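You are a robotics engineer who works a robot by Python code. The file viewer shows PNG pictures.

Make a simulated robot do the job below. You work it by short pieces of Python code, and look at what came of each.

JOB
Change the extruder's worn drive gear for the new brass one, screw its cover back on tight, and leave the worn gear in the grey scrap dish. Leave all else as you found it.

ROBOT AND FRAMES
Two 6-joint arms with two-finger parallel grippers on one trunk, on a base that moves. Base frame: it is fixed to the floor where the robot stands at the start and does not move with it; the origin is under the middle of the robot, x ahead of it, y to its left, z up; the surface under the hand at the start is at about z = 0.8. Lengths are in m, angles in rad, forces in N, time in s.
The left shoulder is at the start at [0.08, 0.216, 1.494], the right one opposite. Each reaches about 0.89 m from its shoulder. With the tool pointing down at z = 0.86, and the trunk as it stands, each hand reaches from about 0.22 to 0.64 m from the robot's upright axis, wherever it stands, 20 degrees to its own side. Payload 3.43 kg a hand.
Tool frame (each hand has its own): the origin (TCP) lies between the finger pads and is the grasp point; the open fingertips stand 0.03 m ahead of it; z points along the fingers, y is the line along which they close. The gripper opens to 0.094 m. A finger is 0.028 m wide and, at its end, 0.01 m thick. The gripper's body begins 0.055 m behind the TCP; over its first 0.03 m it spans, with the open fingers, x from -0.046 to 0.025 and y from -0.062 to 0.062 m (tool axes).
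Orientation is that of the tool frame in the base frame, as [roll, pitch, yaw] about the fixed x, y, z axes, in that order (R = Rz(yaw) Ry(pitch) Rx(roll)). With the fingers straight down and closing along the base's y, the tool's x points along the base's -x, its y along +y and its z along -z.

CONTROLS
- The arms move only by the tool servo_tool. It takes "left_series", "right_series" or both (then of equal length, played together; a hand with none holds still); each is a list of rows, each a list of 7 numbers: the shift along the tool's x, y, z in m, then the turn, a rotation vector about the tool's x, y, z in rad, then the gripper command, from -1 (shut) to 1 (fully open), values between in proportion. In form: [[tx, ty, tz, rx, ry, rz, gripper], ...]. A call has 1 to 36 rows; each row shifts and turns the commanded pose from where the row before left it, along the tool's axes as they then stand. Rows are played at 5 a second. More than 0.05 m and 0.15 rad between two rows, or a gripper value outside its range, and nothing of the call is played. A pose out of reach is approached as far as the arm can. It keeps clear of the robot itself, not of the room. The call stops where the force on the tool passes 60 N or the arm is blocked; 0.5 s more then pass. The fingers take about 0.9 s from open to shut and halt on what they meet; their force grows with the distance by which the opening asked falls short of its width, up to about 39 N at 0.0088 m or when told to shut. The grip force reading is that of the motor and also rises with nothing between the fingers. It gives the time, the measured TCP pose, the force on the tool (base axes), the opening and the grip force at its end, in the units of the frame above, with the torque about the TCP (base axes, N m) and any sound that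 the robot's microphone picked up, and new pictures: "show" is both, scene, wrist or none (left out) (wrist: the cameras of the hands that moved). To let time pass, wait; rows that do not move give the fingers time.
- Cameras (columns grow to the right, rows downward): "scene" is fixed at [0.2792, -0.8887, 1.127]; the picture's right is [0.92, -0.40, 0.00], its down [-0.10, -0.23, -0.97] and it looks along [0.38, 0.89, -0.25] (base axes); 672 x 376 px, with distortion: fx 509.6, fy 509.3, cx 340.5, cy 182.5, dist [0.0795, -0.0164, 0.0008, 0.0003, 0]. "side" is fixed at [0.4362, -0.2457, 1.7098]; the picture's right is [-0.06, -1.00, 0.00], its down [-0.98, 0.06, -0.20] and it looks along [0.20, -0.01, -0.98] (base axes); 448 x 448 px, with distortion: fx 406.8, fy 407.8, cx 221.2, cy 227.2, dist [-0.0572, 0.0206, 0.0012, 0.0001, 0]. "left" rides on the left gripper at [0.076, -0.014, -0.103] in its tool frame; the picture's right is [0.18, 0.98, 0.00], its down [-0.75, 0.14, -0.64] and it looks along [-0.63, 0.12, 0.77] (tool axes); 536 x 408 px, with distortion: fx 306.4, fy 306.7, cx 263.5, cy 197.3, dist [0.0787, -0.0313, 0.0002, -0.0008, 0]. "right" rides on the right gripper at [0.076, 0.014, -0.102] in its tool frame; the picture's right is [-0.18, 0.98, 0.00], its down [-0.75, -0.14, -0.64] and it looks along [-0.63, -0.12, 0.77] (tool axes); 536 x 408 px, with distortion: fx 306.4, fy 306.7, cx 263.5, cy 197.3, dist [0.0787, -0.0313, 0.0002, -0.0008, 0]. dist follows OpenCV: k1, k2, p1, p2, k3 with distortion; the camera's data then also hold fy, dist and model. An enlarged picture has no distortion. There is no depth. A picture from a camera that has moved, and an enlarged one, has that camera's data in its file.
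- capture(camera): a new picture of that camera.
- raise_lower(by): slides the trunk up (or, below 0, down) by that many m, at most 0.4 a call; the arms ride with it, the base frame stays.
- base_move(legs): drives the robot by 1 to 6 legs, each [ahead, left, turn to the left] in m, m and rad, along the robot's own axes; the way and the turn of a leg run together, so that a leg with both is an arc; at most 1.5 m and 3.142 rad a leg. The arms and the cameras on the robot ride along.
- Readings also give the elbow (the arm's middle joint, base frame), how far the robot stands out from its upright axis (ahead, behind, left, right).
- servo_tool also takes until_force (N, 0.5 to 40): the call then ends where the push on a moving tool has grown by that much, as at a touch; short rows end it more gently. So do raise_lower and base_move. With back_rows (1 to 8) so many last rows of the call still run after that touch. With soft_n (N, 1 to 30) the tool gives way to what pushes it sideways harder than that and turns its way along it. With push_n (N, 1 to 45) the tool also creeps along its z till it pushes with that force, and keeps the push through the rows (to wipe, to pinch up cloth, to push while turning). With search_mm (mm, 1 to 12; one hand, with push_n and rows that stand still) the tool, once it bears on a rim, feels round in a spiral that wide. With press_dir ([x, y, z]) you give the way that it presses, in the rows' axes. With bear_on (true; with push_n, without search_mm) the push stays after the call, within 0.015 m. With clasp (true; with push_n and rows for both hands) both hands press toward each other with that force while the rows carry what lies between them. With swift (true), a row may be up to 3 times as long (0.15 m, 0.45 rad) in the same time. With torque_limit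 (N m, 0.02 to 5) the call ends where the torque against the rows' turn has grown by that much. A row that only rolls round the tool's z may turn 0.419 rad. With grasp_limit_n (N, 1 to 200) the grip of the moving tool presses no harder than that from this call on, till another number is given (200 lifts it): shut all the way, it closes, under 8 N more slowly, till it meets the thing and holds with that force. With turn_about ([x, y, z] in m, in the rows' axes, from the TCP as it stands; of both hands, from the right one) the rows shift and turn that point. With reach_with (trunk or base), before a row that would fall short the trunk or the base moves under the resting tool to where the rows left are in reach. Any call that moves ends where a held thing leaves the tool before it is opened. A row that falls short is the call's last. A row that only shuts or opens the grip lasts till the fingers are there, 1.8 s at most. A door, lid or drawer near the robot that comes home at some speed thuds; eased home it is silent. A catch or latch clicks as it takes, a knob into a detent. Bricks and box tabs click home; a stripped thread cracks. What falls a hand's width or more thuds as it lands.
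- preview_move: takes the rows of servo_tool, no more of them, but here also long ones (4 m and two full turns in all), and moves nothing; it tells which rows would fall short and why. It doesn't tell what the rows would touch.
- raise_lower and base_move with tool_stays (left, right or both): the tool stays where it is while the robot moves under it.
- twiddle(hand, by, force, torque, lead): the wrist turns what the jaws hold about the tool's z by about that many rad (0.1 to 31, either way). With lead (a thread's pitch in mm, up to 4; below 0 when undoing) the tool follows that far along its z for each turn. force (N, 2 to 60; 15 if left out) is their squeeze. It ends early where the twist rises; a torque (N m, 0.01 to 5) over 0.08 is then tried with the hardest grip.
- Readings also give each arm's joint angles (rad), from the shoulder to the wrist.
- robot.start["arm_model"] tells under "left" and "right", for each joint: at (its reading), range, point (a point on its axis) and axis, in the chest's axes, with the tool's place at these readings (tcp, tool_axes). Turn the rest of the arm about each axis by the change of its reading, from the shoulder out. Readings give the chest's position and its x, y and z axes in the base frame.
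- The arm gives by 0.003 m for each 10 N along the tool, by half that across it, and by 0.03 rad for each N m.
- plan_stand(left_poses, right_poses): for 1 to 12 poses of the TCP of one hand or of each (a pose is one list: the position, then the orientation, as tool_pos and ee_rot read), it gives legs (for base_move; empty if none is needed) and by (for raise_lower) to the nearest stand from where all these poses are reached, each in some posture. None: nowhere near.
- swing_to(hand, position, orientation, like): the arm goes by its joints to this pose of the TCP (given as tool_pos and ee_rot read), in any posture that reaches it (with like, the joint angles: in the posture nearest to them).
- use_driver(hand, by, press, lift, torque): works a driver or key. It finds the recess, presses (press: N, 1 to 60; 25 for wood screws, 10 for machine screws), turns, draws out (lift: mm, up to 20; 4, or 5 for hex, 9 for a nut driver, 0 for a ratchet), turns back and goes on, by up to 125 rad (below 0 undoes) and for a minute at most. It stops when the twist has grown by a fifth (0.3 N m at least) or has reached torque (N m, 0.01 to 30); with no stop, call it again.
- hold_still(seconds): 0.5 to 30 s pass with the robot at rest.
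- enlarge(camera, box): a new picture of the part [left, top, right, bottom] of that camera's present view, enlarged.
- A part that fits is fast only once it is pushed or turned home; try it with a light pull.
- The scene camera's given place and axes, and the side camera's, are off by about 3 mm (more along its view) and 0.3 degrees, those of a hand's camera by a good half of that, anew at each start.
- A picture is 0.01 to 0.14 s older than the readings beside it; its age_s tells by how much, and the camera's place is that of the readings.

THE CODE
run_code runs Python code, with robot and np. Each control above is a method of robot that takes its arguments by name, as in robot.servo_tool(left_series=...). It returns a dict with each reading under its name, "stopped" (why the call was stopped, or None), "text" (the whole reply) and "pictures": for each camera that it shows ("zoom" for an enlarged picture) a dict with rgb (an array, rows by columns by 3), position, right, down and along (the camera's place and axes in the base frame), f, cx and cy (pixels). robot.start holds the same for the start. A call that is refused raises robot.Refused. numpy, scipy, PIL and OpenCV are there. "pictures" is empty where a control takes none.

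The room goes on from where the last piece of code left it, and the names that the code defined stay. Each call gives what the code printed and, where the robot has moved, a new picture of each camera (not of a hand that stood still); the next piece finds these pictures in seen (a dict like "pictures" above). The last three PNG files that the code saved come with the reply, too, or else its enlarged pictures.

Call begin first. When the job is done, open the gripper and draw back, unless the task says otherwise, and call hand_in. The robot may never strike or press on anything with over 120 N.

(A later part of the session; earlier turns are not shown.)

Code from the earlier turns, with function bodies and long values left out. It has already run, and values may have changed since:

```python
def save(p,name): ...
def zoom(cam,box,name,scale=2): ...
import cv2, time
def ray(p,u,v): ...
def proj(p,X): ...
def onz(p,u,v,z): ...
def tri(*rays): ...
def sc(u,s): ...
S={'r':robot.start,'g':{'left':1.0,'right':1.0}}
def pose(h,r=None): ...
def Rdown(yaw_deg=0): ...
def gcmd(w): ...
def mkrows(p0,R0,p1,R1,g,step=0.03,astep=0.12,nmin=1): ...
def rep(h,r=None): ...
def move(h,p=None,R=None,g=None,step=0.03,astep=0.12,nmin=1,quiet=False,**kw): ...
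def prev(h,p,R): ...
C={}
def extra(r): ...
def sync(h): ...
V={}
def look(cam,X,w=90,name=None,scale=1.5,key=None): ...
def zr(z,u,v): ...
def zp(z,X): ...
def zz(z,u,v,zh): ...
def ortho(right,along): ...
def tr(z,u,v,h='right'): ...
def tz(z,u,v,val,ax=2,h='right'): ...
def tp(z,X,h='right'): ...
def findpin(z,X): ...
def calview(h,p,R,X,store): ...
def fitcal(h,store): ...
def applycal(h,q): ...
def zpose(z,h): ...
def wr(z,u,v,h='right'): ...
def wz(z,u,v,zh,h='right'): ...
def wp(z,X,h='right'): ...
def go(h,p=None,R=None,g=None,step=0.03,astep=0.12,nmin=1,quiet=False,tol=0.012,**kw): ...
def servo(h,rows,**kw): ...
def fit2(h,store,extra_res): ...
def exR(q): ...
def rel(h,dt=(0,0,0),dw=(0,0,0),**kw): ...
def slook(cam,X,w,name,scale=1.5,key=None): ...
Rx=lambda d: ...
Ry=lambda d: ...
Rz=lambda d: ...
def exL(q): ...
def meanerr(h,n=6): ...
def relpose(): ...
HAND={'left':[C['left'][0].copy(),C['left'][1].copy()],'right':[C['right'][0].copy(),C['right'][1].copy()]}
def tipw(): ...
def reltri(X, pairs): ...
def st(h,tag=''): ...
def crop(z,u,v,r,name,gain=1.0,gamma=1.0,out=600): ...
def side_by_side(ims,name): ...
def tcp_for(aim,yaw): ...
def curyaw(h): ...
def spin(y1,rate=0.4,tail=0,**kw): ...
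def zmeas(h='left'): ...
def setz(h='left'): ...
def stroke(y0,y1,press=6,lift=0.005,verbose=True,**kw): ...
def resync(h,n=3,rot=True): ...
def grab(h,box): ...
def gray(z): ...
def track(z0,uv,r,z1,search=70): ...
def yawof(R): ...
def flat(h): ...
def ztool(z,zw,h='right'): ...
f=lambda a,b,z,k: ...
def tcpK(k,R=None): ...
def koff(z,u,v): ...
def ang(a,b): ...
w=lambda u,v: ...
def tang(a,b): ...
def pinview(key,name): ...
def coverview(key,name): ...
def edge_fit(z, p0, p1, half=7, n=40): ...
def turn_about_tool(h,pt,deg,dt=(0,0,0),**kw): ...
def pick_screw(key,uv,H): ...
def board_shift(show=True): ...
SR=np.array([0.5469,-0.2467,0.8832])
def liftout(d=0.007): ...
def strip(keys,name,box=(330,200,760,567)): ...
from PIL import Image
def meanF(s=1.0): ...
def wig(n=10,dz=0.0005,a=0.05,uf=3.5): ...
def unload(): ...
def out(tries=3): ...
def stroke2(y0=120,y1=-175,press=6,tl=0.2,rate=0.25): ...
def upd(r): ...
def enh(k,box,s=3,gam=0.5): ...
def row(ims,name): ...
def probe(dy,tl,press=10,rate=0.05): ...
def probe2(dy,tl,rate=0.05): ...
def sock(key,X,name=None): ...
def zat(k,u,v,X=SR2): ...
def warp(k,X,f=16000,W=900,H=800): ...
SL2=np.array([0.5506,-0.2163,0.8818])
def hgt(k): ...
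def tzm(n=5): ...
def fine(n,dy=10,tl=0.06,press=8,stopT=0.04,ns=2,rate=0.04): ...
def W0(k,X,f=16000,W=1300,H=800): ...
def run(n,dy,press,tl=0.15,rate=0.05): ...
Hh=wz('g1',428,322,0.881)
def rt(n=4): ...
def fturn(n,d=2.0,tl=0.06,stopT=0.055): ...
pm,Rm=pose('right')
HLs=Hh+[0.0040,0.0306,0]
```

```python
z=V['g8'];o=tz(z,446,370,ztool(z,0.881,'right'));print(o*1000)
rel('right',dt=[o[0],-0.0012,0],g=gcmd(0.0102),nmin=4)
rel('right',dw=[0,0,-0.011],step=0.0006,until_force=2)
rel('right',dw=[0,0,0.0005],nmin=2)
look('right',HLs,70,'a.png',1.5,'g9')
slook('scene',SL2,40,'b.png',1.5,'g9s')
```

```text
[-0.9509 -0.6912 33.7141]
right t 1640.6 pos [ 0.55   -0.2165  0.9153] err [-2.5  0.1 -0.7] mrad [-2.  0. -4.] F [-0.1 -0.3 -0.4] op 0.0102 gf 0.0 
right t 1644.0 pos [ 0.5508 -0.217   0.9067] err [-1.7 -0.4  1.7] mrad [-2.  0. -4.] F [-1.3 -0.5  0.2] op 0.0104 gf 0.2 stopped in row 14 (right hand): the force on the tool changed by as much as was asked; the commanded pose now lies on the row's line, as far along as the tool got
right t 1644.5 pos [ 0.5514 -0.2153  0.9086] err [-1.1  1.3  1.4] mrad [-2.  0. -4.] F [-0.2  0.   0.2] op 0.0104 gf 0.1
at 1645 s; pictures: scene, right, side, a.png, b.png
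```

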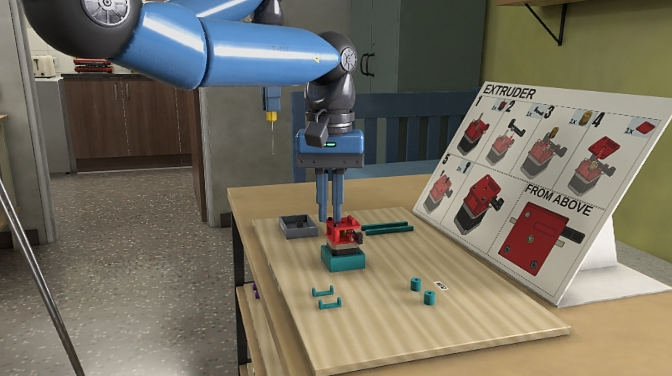

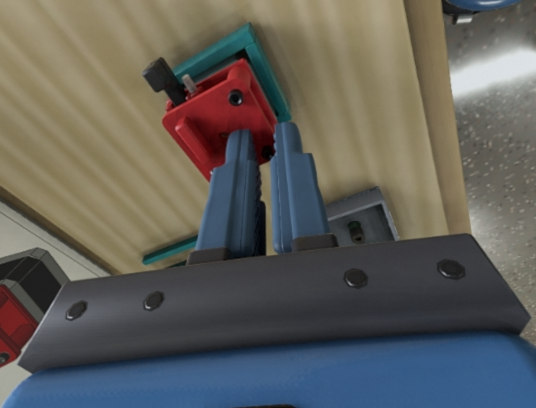

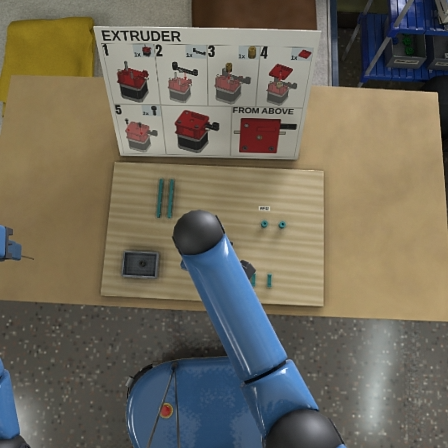

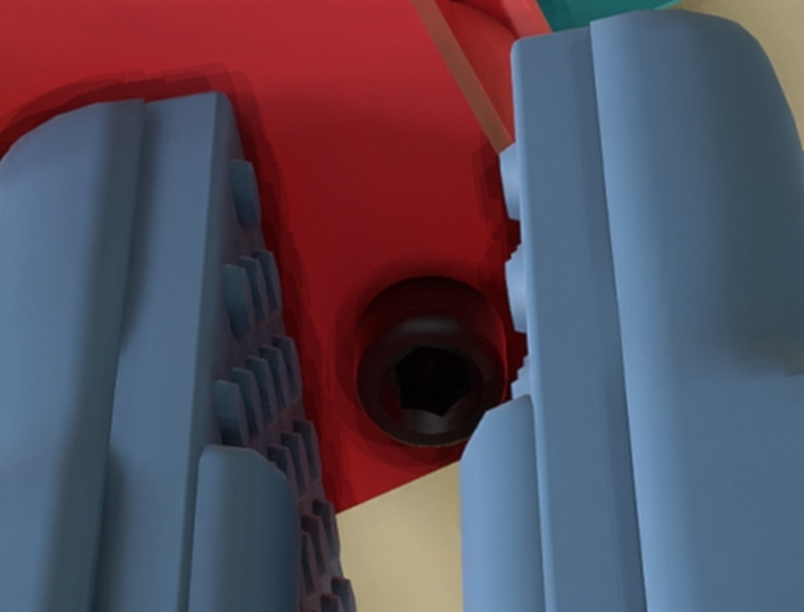

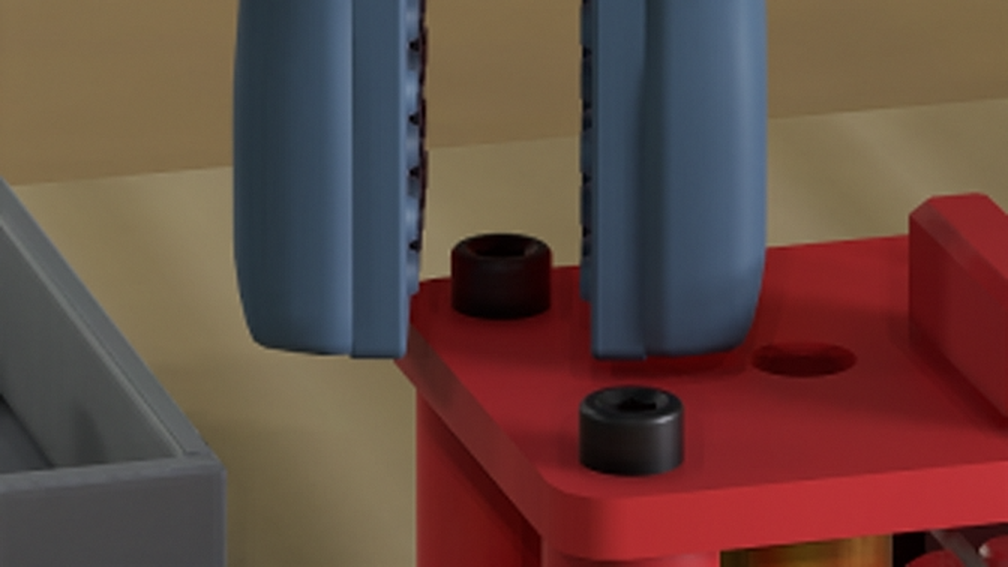

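```python
go('right',g=-1,nmin=8,grasp_limit_n=12)
go('right',g=-1,nmin=4,grasp_limit_n=200)
print('base',rt().round(3))
fturn(6,d=2.0,tl=0.08,stopT=0.09)
look('right',HLs,70,'a.png',1.5,'g10')
slook('scene',SL2,40,'b.png',1.5,'g10s')
```

```text
right t 1647.1 pos [ 0.5512 -0.2173  0.9087] err [-1.3 -0.7  1.5] mrad [ 9.  0. -3.] F [-0.5  0.4  0.2] op 0.0057 gf 11.5 
right t 1648.0 pos [ 0.5511 -0.2173  0.9087] err [-1.4 -0.7  1.5] mrad [ 3. -5. -3.] F [-0.1 -0.4  0.4] op 0.005 gf 39.1 
base [-0.005  0.028  0.008 -0.625 -0.525  0.4  ]
yaw 65.2 first 0.07 then 0.02 F [ 2.1 -2.   0.8] op 0.005 None
yaw 63.0 first 0.08 then -0.005 F [-0.4 -0.2  2. ] op 0.005 None
yaw 60.9 first 0.05 then 0.04 F [-1.  -2.1  1.5] op 0.005 None
yaw 59.1 first 0.06 then 0.0 F [-1.2 -2.8  2. ] op 0.005 None
yaw 57.3 first 0.01 then 0.005 F [-0.8 -0.8  0.8] op 0.005 stopped in row 2 (right hand): the torque grew by the amount asked; the commanded pose is now the measured one
at 1659 s; pictures: scene, right, side, a.png, b.png
```

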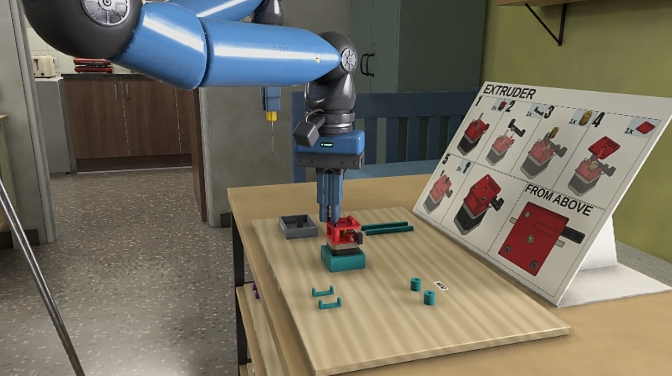

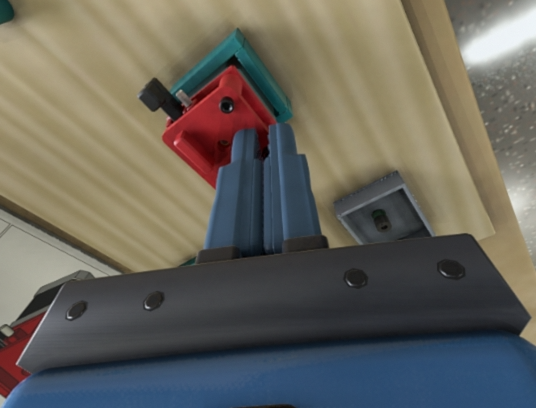

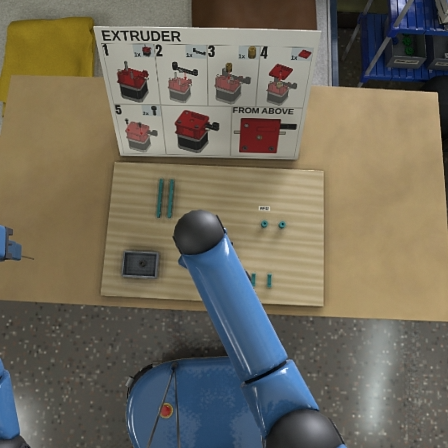

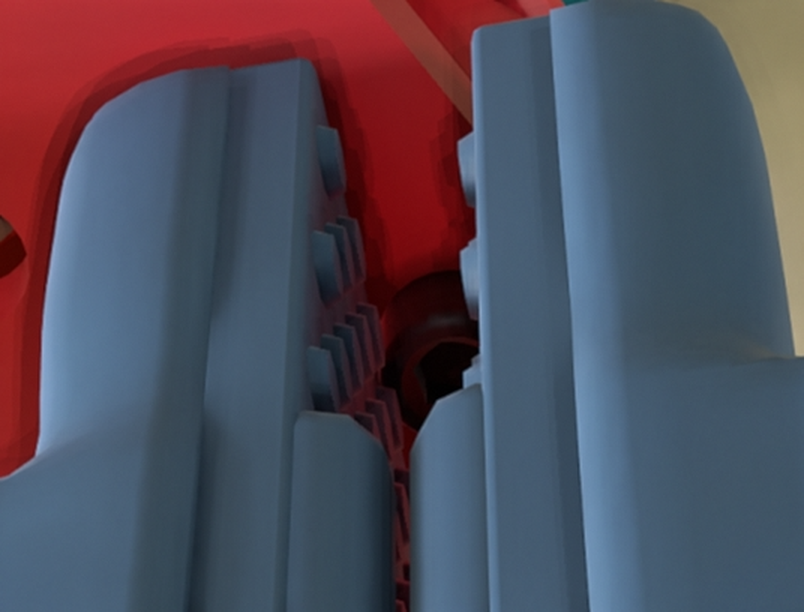

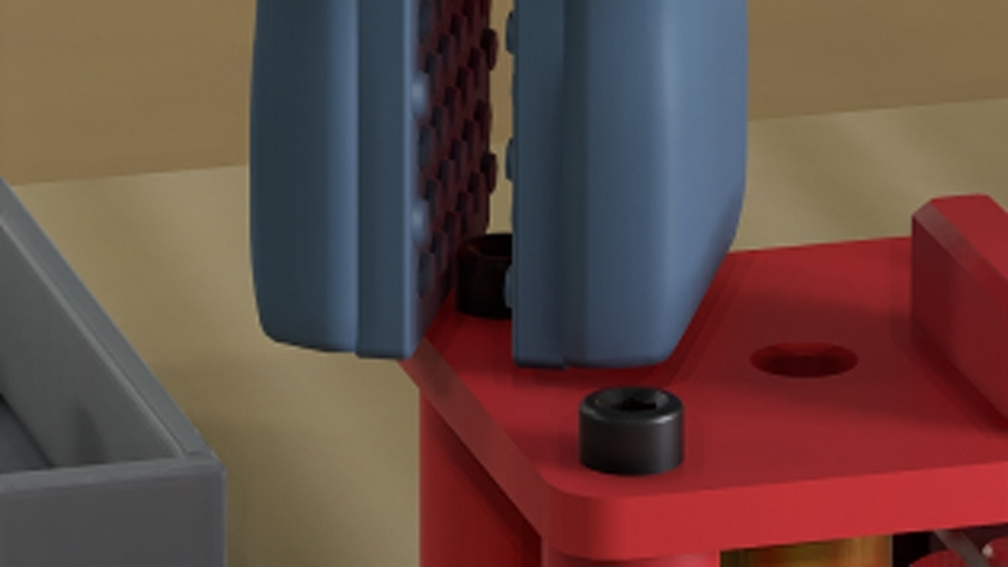

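```python
def fmove(d,n=2,tl=0.14):
    p,R=C['right']; a=np.radians(d)
    r=servo('right',[[0,0,0,0,0,a/n,-1]]*n,torque_limit=tl)
    if r['stopped']: C['right']=[p,Rdown(yawof(pose('right')[1]))]
    else: C['right']=[p,R@Rz(d)]
    print('%+.0f'%d,'t',r['t'],'yaw %.1f'%yawof(pose('right')[1]),'first',r['right_torque'][2],'F',r['right_wrist_force'],'op',r['right_opening'],r['stopped'])
    upd(robot.hold_still(seconds=1.0))
    return r
for i in range(3):
    r=fmove(-4)
    r=fmove(4)
look('right',HLs,70,'a.png',1.5,'g11')
```

```text
-4 t 1659.2 yaw 61.5 first 0.0 F [0.5, -1.6, 0.9] op 0.005 None
+4 t 1661.3 yaw 57.4 first 0.05 F [-0.1, 0.5, -0.1] op 0.005 None
-4 t 1663.2 yaw 61.6 first -0.01 F [-0.7, -0.2, -1.0] op 0.005 None
+4 t 1664.9 yaw 57.8 first 0.08 F [-1.3, 0.1, -0.5] op 0.005 None
-4 t 1666.6 yaw 61.5 first -0.01 F [0.5, -1.2, -1.4] op 0.005 None
+4 t 1668.2 yaw 57.9 first 0.03 F [0.9, 0.3, 0.4] op 0.005 None
at 1669 s; pictures: scene, side, a.png
```

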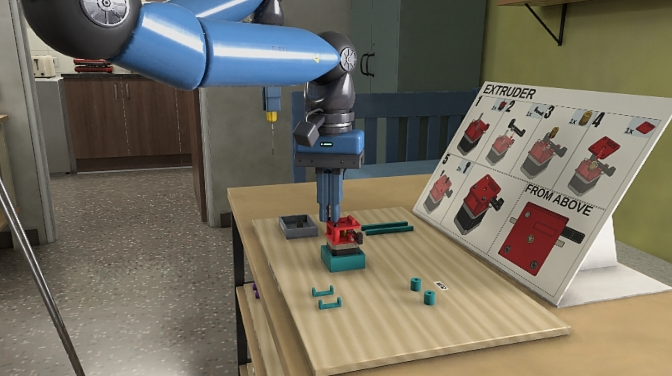

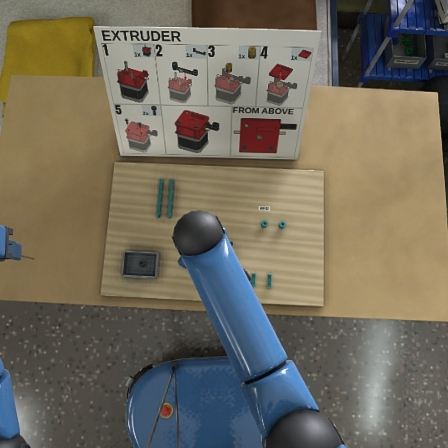

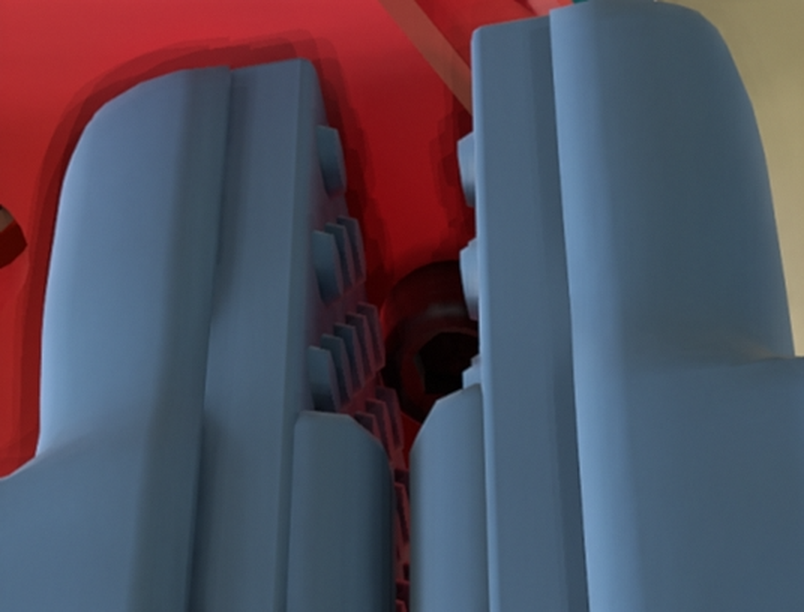

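```python
go('right',g=gcmd(0.0115),nmin=5)
rel('right',dw=[0,0,0.014],step=0.002,until_force=4)
go('right',[HLs[0],HLs[1],0.925],Rdown(67),g=gcmd(0.016),step=0.004)
go('right',[HLs[0],HLs[1],0.916],Rdown(67),step=0.002,until_force=3)
look('right',HLs,70,'b.png',1.5,'g12')
def topview(k,X,h='right',half=0.010,n=500):
    # picture laid flat on the plane z=X[2]; up = +x, left = +y
    src=np.float32([wp(k,np.array(X)+[a*half,b*half,0],h) for a,b in [(1,1),(1,-1),(-1,-1),(-1,1)]])/V[k]['scale']
    M=cv2.getPerspectiveTransform(src,np.float32([[0,0],[n,0],[n,n],[0,n]]))
    a=cv2.warpPerspective(np.array(V[k]['rgb']).astype('uint8'),M,(n,n),flags=cv2.INTER_CUBIC)
    return Image.fromarray((np.clip(a/110.,0,1)**0.55*255).astype('uint8'))
row([topview('g8',HLs,half=0.006),topview('g12',HLs,half=0.006)],'a.png')
row([topview('g2',Hh,half=0.006),topview('g7',Hh,half=0.006)],'c.png')
```

```text
right t 1670.7 pos [ 0.5513 -0.217   0.9097] err [-1.2 -0.4  2.5] mrad [-1.  4.  6.] F [ 0.2  0.2 -0.3] op 0.0111 gf 0.1 
right t 1672.7 pos [ 0.5521 -0.2167  0.9251] err [-0.4 -0.1  3.9] mrad [-1.  4.  6.] F [-0.2 -0.7  0.6] op 0.0111 gf 0.0 
right t 1673.7 pos [ 0.5501 -0.2174  0.9272] err [-0.9 -0.3  2.2] mrad [-2.  5.  4.] F [-0.2 -0.5  1. ] op 0.0158 gf 0.2 
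right t 1675.1 pos [ 0.5501 -0.2162  0.9182] err [-0.9  0.9  2.2] mrad [-2.  3.  2.] F [-0.1  0.   0.4] op 0.0158 gf 0.1
at 1675 s; pictures: scene, right, side, b.png, a.png, c.png
```

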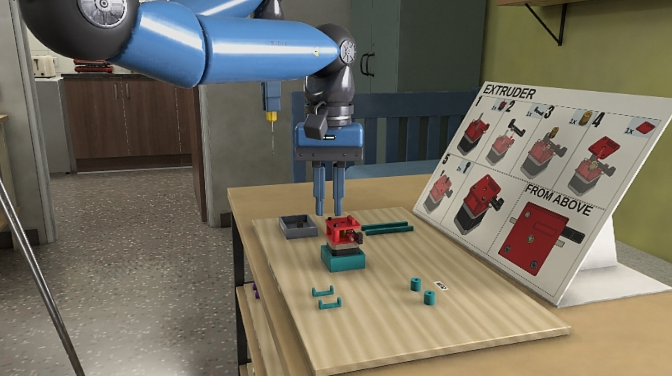

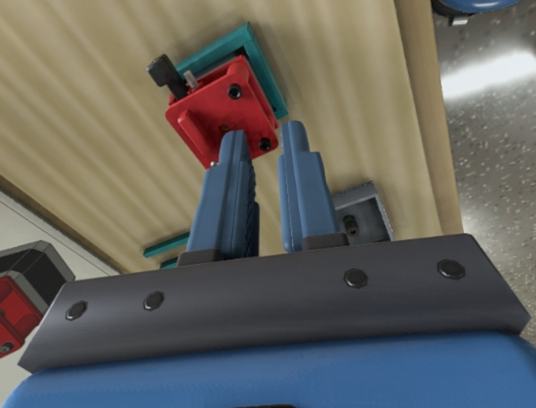

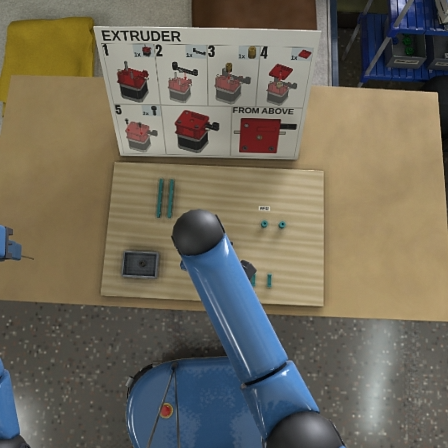

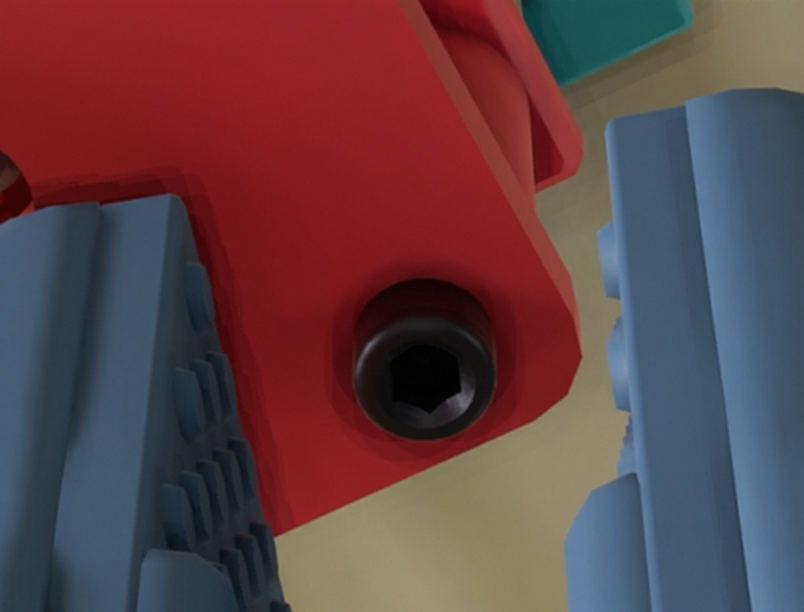

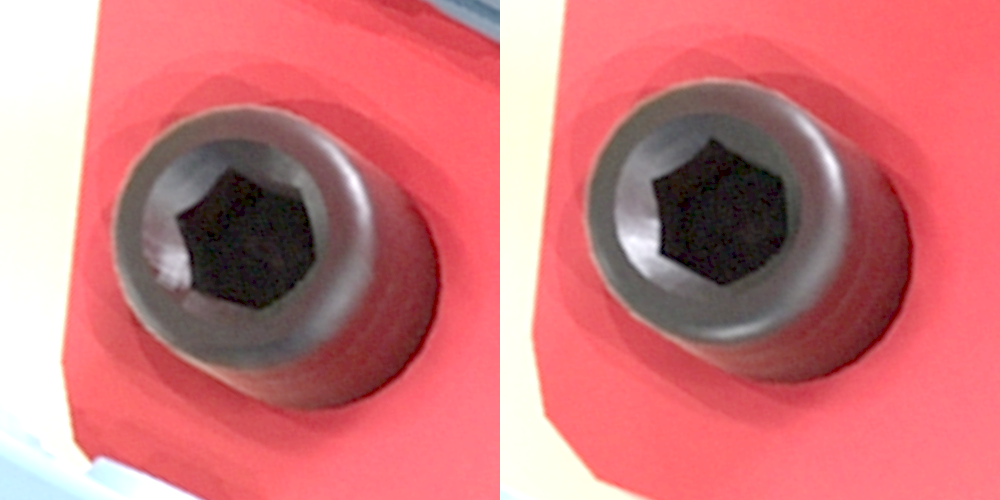

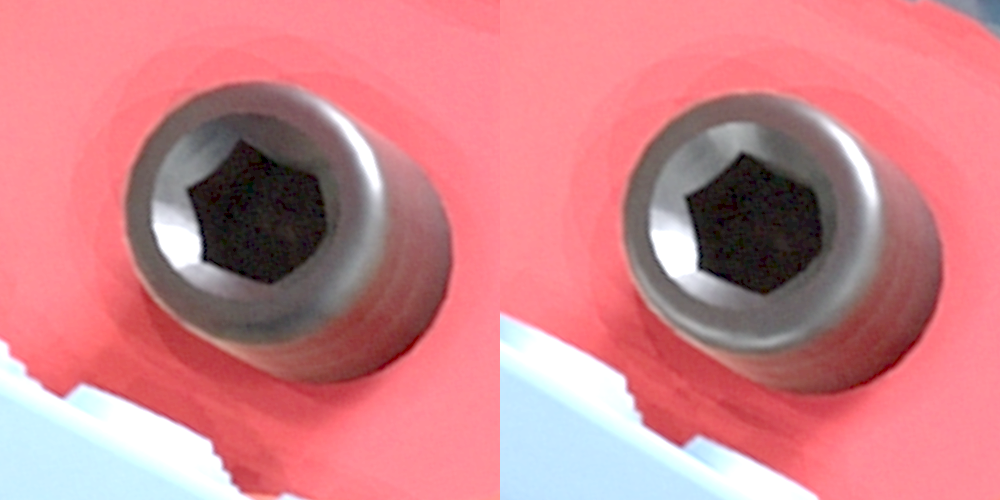

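```python
go('right',[HLs[0],HLs[1],0.96],Rdown(67),step=0.01)
go('right',[0.53,-0.40,1.02],Rdown(90),g=gcmd(0.045))
pLh,RLh=HAND['left']; pRh,RRh=HAND['right']
resync('left',2)
prev('left',pLh-RLh[:,2]*0.09,RLh)
go('left',pLh-RLh[:,2]*0.09,RLh)
go('left',pLh,RLh,step=0.015)
prev('right',pRh-RRh[:,2]*0.06,RRh)
go('right',pRh-RRh[:,2]*0.06,RRh)
look('right',pRh+RRh@np.array([0,0,0.0213]),200,'a.png',1.5,'b1')
slook('side',pLh,120,'b.png',1.5)
print(relpose())
```

```text
right t 1676.6 pos [ 0.5498 -0.2171  0.9613] err [-1.2 -0.   1.3] mrad [-2.  3.  2.] F [-0.8  1.   0.8] op 0.0158 gf 0.1 
right t 1678.5 pos [ 0.5308 -0.4008  1.0233] err [ 0.8 -0.8  3.3] mrad [4. 4. 3.] F [ 0.4  0.7 -0.6] op 0.0451 gf 0.1 
resync [-0.55 -4.15  2.3 ] [ 0.528  -9.9986  5.5951]
left hand would fall short: row 1, 2 (row 1: joint 5 at its end (1 is at the shoulder); short by 0.02 m and 0.07 rad; another posture of the arm reaches the last pose; with reach_with the robot looks for a place from which the rows are in reach)
   [msg] 1679.5 left hand out of reach, approached as far as the arm can: row 3 (row 3: joint 5 at its end (1 is at the shoulder); short by 0.009 m and 0.035 rad)
left t 1679.5 pos [0.5524 0.0546 1.0526] err [ 21.5 159.1 -51.3] mrad [554. -11.  10.] F [-0.4  0.4 -0.5] op 0.019 gf 38.9 left hand out of reach, approached as far as the arm can: row 3 (row 3: joint 5 at its end (1 is at the shoulder); short by 0.009 m and 0.035 rad)
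Traceback (most recent call last):
  File "code177", line 6, in <module>
    go('left',pLh-RLh[:,2]*0.09,RLh)
    ~~^^^^^^^^^^^^^^^^^^^^^^^^^^^^^^
  File "code17", line 17, in go
    if bad and not kw.get('until_force') and not kw.get('push_n'): raise RuntimeError('fell short')
                                                                   ^^^^^^^^^^^^^^^^^^^^^^^^^^^^^^^^
RuntimeError: fell short
at 1679 s; pictures: scene, right, left, side
```

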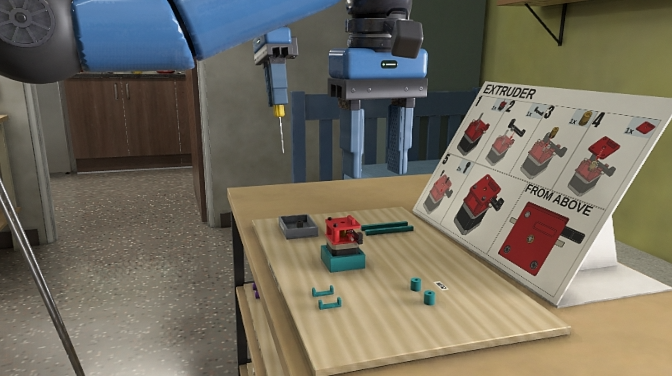

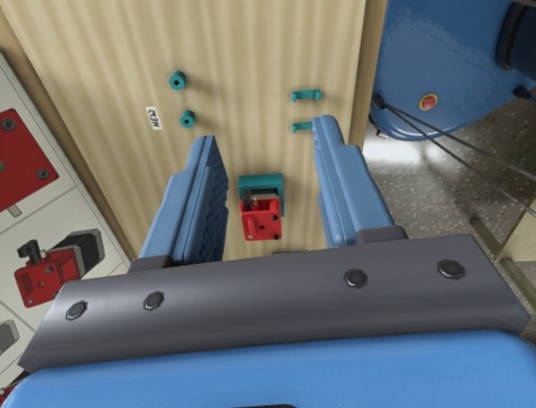

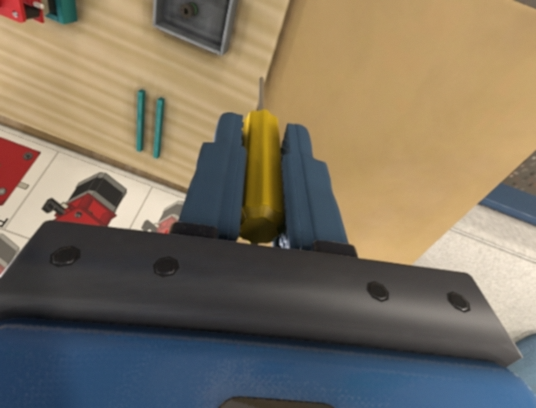

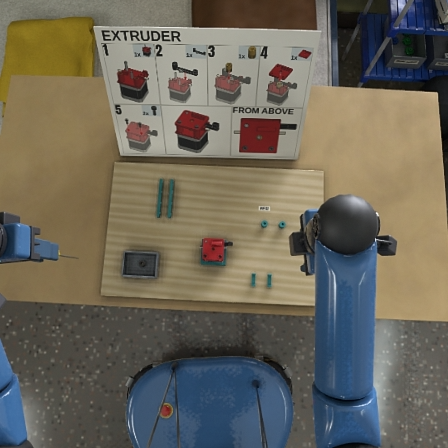

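```python
def safe(h,p,R,**kw):
    p0,R0=pose(h)
    r=robot.preview_move(**{h+'_series':mkrows(p0,R0,np.array(p,float),R,S['g'][h],0.03,0.12)[:36]})
    if 'every row is in reach' not in r['text']: raise RuntimeError(r['text'][:500])
    return go(h,p,R,**kw)
sync('left')
safe('left',[0.55,0.02,1.02],Rx(-20)@Rdown(0))
safe('left',[0.54,-0.08,1.03],Rx(-38)@Rdown(0))
safe('left',pLh,RLh,step=0.02)
safe('right',pRh-RRh[:,2]*0.06,RRh)
look('right',pRh+RRh@np.array([0,0,0.0213]),200,'a.png',1.5,'b1')
slook('side',pLh,120,'b.png',1.5)
print(relpose())
```

```text
left t 1680.3 pos [0.5497 0.0211 1.0211] err [-0.3  1.1  1.1] mrad [ 2. -3. -2.] F [ 0.8  0.  -1. ] op 0.019 gf 39.0 
left t 1681.5 pos [ 0.5404 -0.0777  1.0303] err [0.4 2.3 0.3] mrad [-3.  1. -2.] F [ 0.3 -0.1 -0.6] op 0.019 gf 39.1 
left t 1683.1 pos [ 0.5301 -0.1665  1.0412] err [-0.8  1.6  1. ] mrad [ 3. -4. -5.] F [ 0.2  0.2 -0.3] op 0.019 gf 38.7 
right t 1685.6 pos [ 0.5312 -0.2636  1.0655] err [ 1.2 -1.2  3.1] mrad [ 1. -0.  5.] F [-0.4 -1.2 -0.2] op 0.0451 gf 0.1 
[ -1.2173 -64.9232  51.4924  -5.9265  -2.1673]
at 1686 s; pictures: scene, right, left, side, a.png, b.png
```

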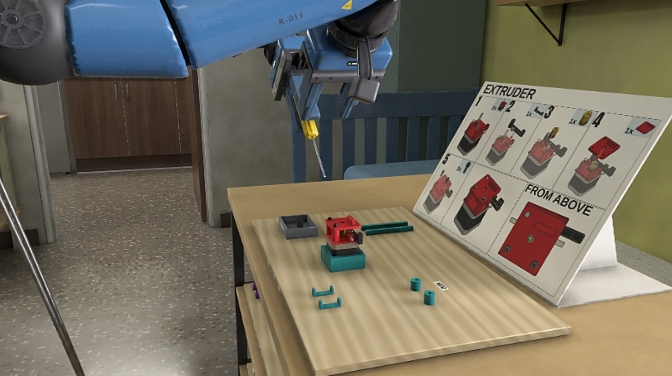

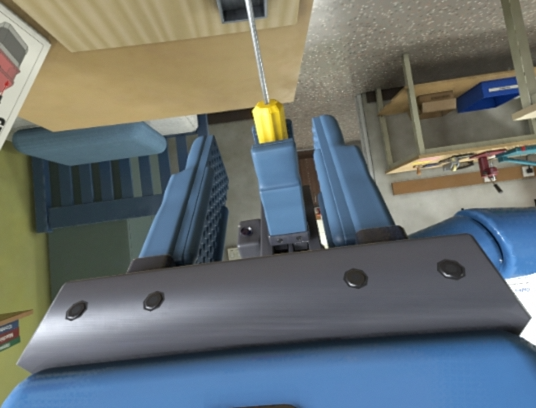

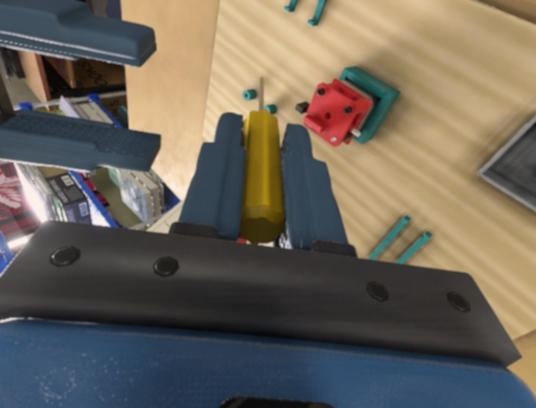

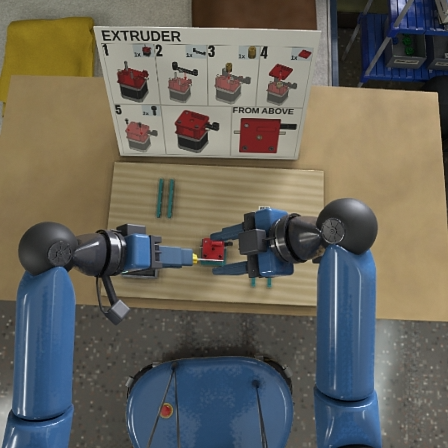

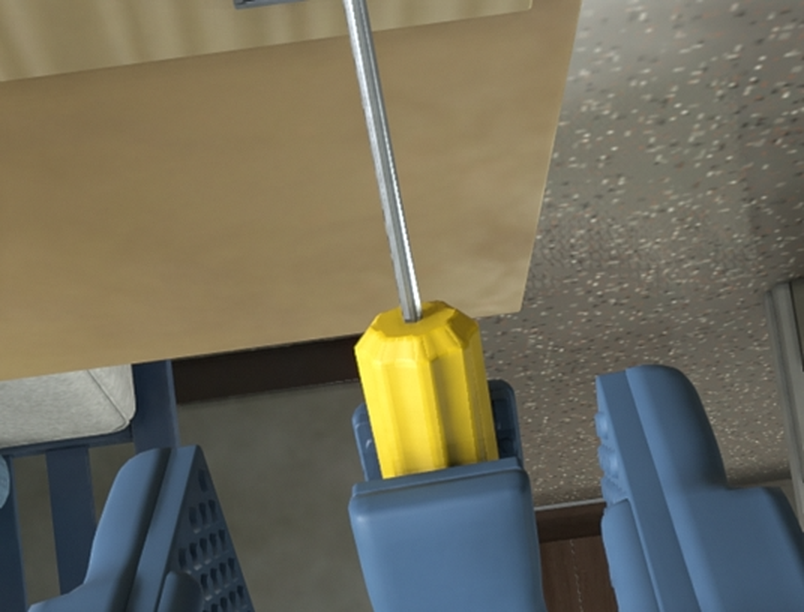

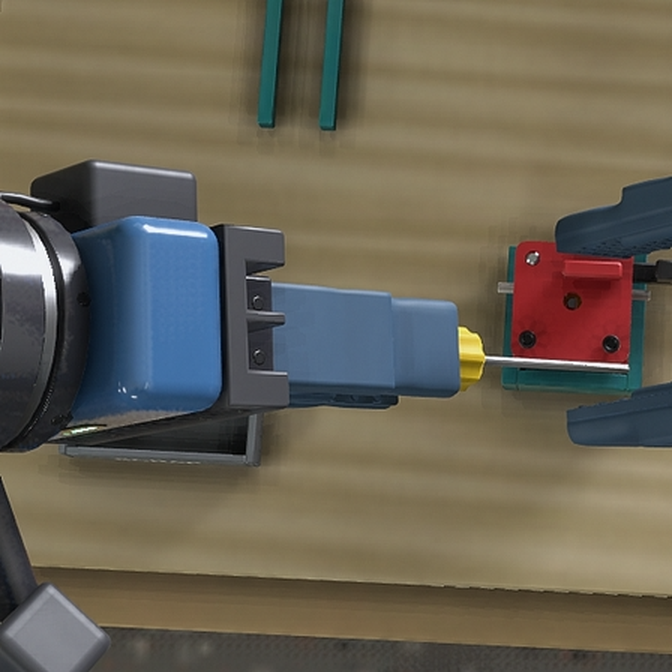

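```python
rel('right',dt=[0,0,0.04],step=0.005,until_force=4); print(relpose())
rp=relpose()
rel('right',dt=[0,0,-rp[1]/1000-0.0004],step=0.003,until_force=4); print(relpose())
look('right',pRh+RRh@np.array([0,0,0.0213]),200,'a.png',1.5,'b2')
look('left',pLh+RLh@np.array([0,0,0.045]),200,'b.png',1.5,'b2l')
z=V['b2']; print(tp(z,np.array([0,0,0.0213]),'right') if True else 0)
Image.fromarray(np.array(V['dg4']['rgb']).astype('uint8')).save('c.png')
```

```text
right t 1687.7 pos [ 0.5294 -0.2338  1.035 ] err [-0.6  0.3  0.9] mrad [ 1. -0.  5.] F [-0.5  0.5  0.1] op 0.0451 gf 0.1 
[  0.7842 -22.2937  52.1103  -5.9265  -2.1673]
right t 1689.7 pos [ 0.5281 -0.2196  1.0194] err [-1.9 -0.9  0.7] mrad [ 1. -0.  5.] F [-0.2 -0.4  0.1] op 0.0451 gf 0.0 
[ 2.2868 -1.2293 53.1619 -5.9265 -2.1673]
[430.3619 324.376 ]
at 1690 s; pictures: scene, right, side, a.png, b.png, c.png
```

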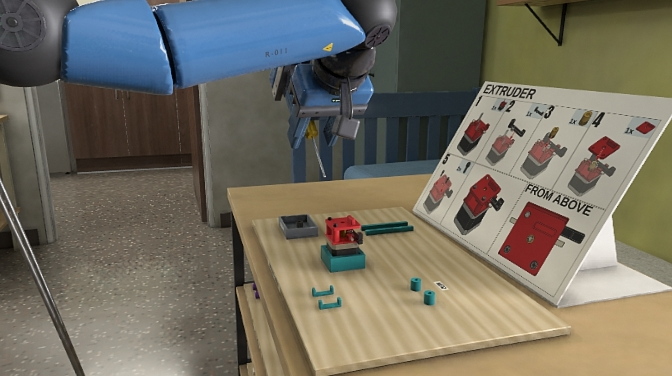

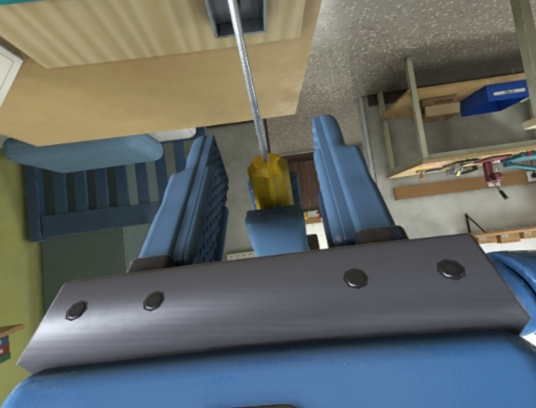

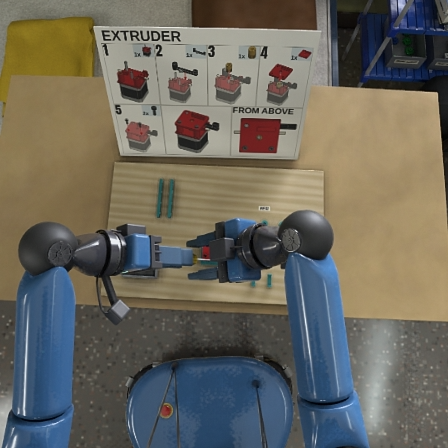

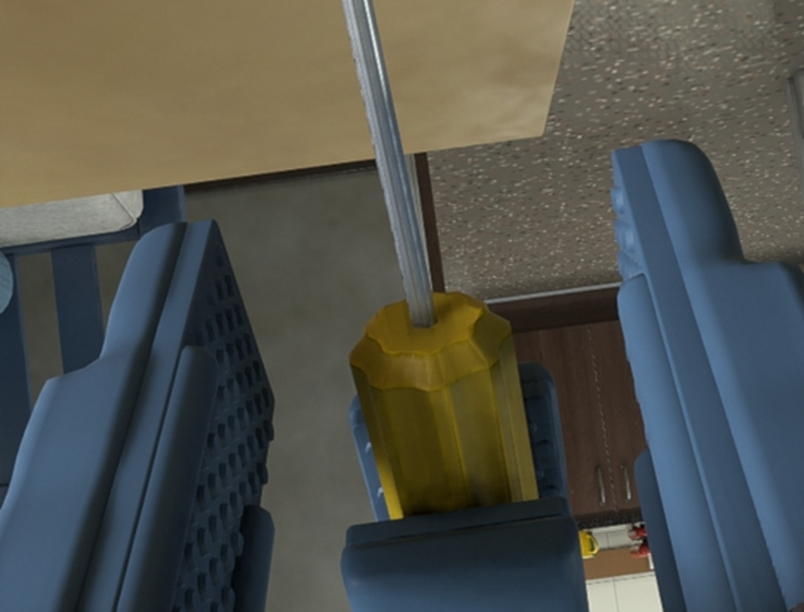

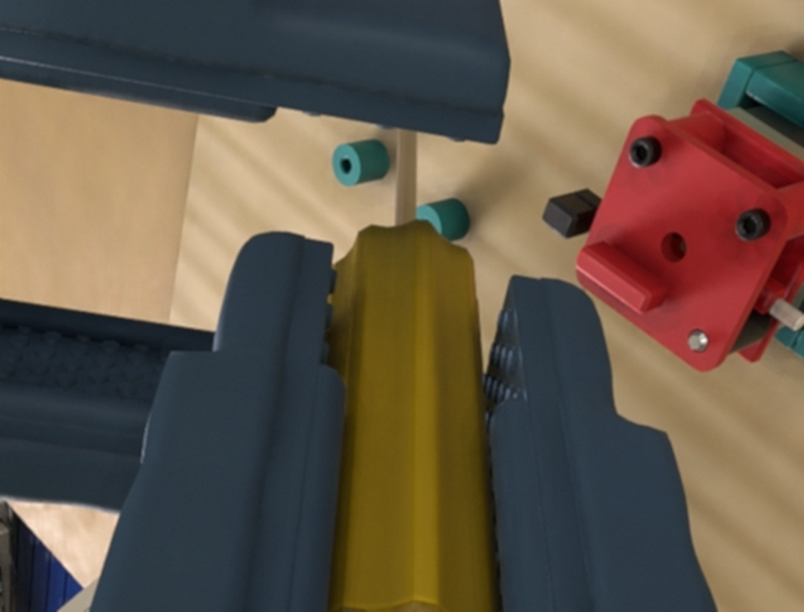

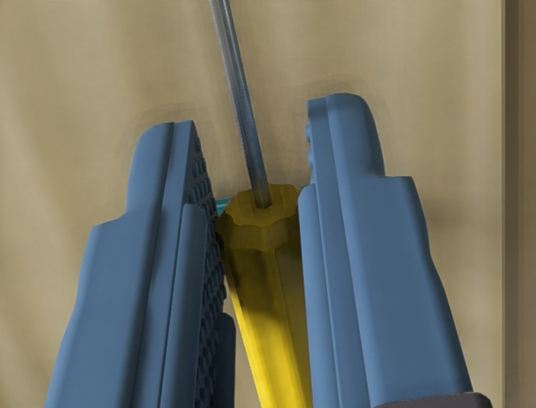

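```python
o=tz('b2',424,322,0.0213); s=V['dg4']['scale']; o0=tz('dg4',263*s,205*s,0.0213); print(o*1000,o0*1000)
rel('right',dt=[0,o[1],0],g=gcmd(0.03),nmin=4)
go('right',g=-1,nmin=8,grasp_limit_n=10); rep('left')
go('right',g=-1,nmin=4,grasp_limit_n=200); rep('left'); print(relpose())
look('right',pRh+RRh@np.array([0,0,0.0213]),200,'a.png',1.5,'b3')
```

```text
[ 0.4553 -0.666  21.3   ] [-0.386  -0.0773 21.3   ]
right t 1691.8 pos [ 0.5286 -0.2197  1.0207] err [-2.1 -1.   2. ] mrad [ 1. -0.  5.] F [0.2 0.7 0.5] op 0.0301 gf 0.0 
right t 1694.8 pos [ 0.5289 -0.2206  1.0208] err [-1.8 -1.9  2.1] mrad [1. 1. 7.] F [-1.6 -0.4  0.4] op 0.0193 gf 10.8 
left t 1694.8 pos [ 0.5303 -0.1661  1.0411] rot [-2.359  0.004  3.139] F [ 1.7  0.7 -0.7] T [ 0.   -0.06  0.08] open 0.019 gf 39.3 stop None
right t 1695.7 pos [ 0.5289 -0.2206  1.0207] err [-1.8 -1.9  2. ] mrad [-1.  2.  9.] F [-0.9  0.2  1.4] op 0.0187 gf 33.1 
left t 1695.7 pos [ 0.5303 -0.1662  1.041 ] rot [-2.359  0.004  3.139] F [ 2.6  0.  -1. ] T [ 0.01 -0.03  0.06] open 0.019 gf 38.7 stop None
[ 1.799  -2.7481 52.8415 -3.8237 -4.1668]
at 1696 s; pictures: scene, right, side, a.png
```

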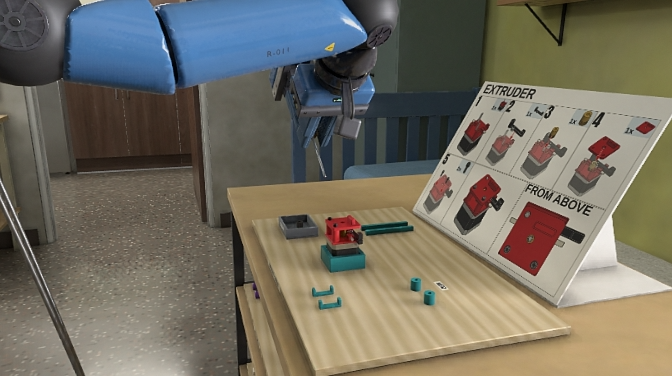

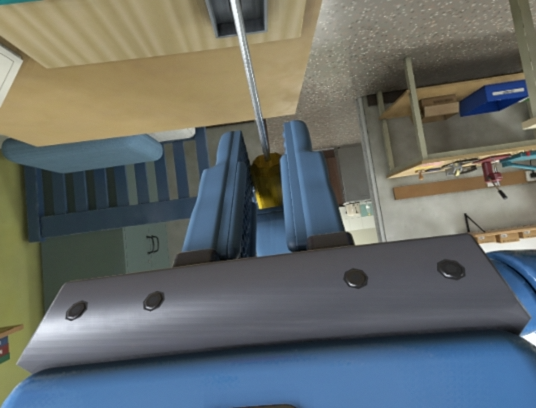

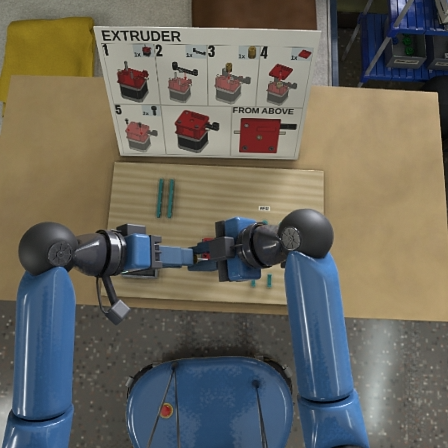

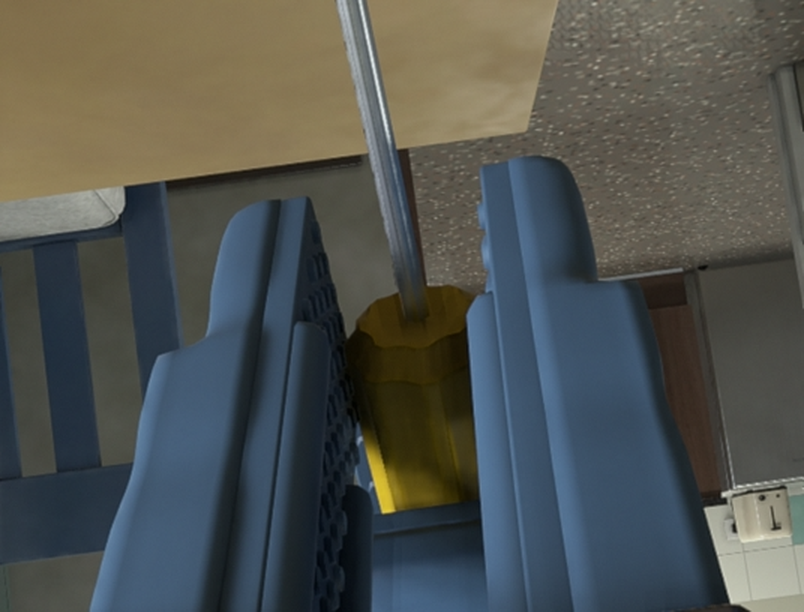

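```python
go('right',g=-1,nmin=3)
go('left',g=gcmd(0.026),nmin=5)
look('right',pRh+RRh@np.array([0,0,0.0213]),200,'a.png',1.5,'b4')
go('left',g=gcmd(0.040),nmin=4)
rel('left',dt=[0,0,-0.075],step=0.005,until_force=4)
rep('right')
look('right',pRh+RRh@np.array([0,0,0.0213]),200,'b.png',1.5,'b5')
```

```text
right t 1696.4 pos [ 0.5288 -0.2207  1.0206] err [-1.9 -2.   1.9] mrad [-1.  2.  9.] F [-1.  -0.7  0.5] op 0.0187 gf 32.9 
left t 1698.0 pos [ 0.5293 -0.1644  1.0413] err [-1.6  3.7  1.1] mrad [ 3. -2. -3.] F [0.4 0.  0.5] op 0.0258 gf 0.1 
left t 1699.4 pos [ 0.5298 -0.1644  1.0417] err [-1.1  3.7  1.5] mrad [ 3. -2. -3.] F [-0.3  0.   0. ] op 0.0399 gf 0.0 
left t 1702.8 pos [ 0.5295 -0.1124  1.0935] err [-1.4  2.7  0.2] mrad [ 3. -4. -3.] F [0.1 0.3 0.4] op 0.0399 gf 0.0 
right t 1702.8 pos [ 0.5286 -0.2203  1.021 ] rot [ 3.139  0.784 -1.566] F [0.3 1.3 0.1] T [-0.01  0.   -0.01] open 0.0187 gf 33.1 stop None
at 1703 s; pictures: scene, left, side, a.png, b.png
```

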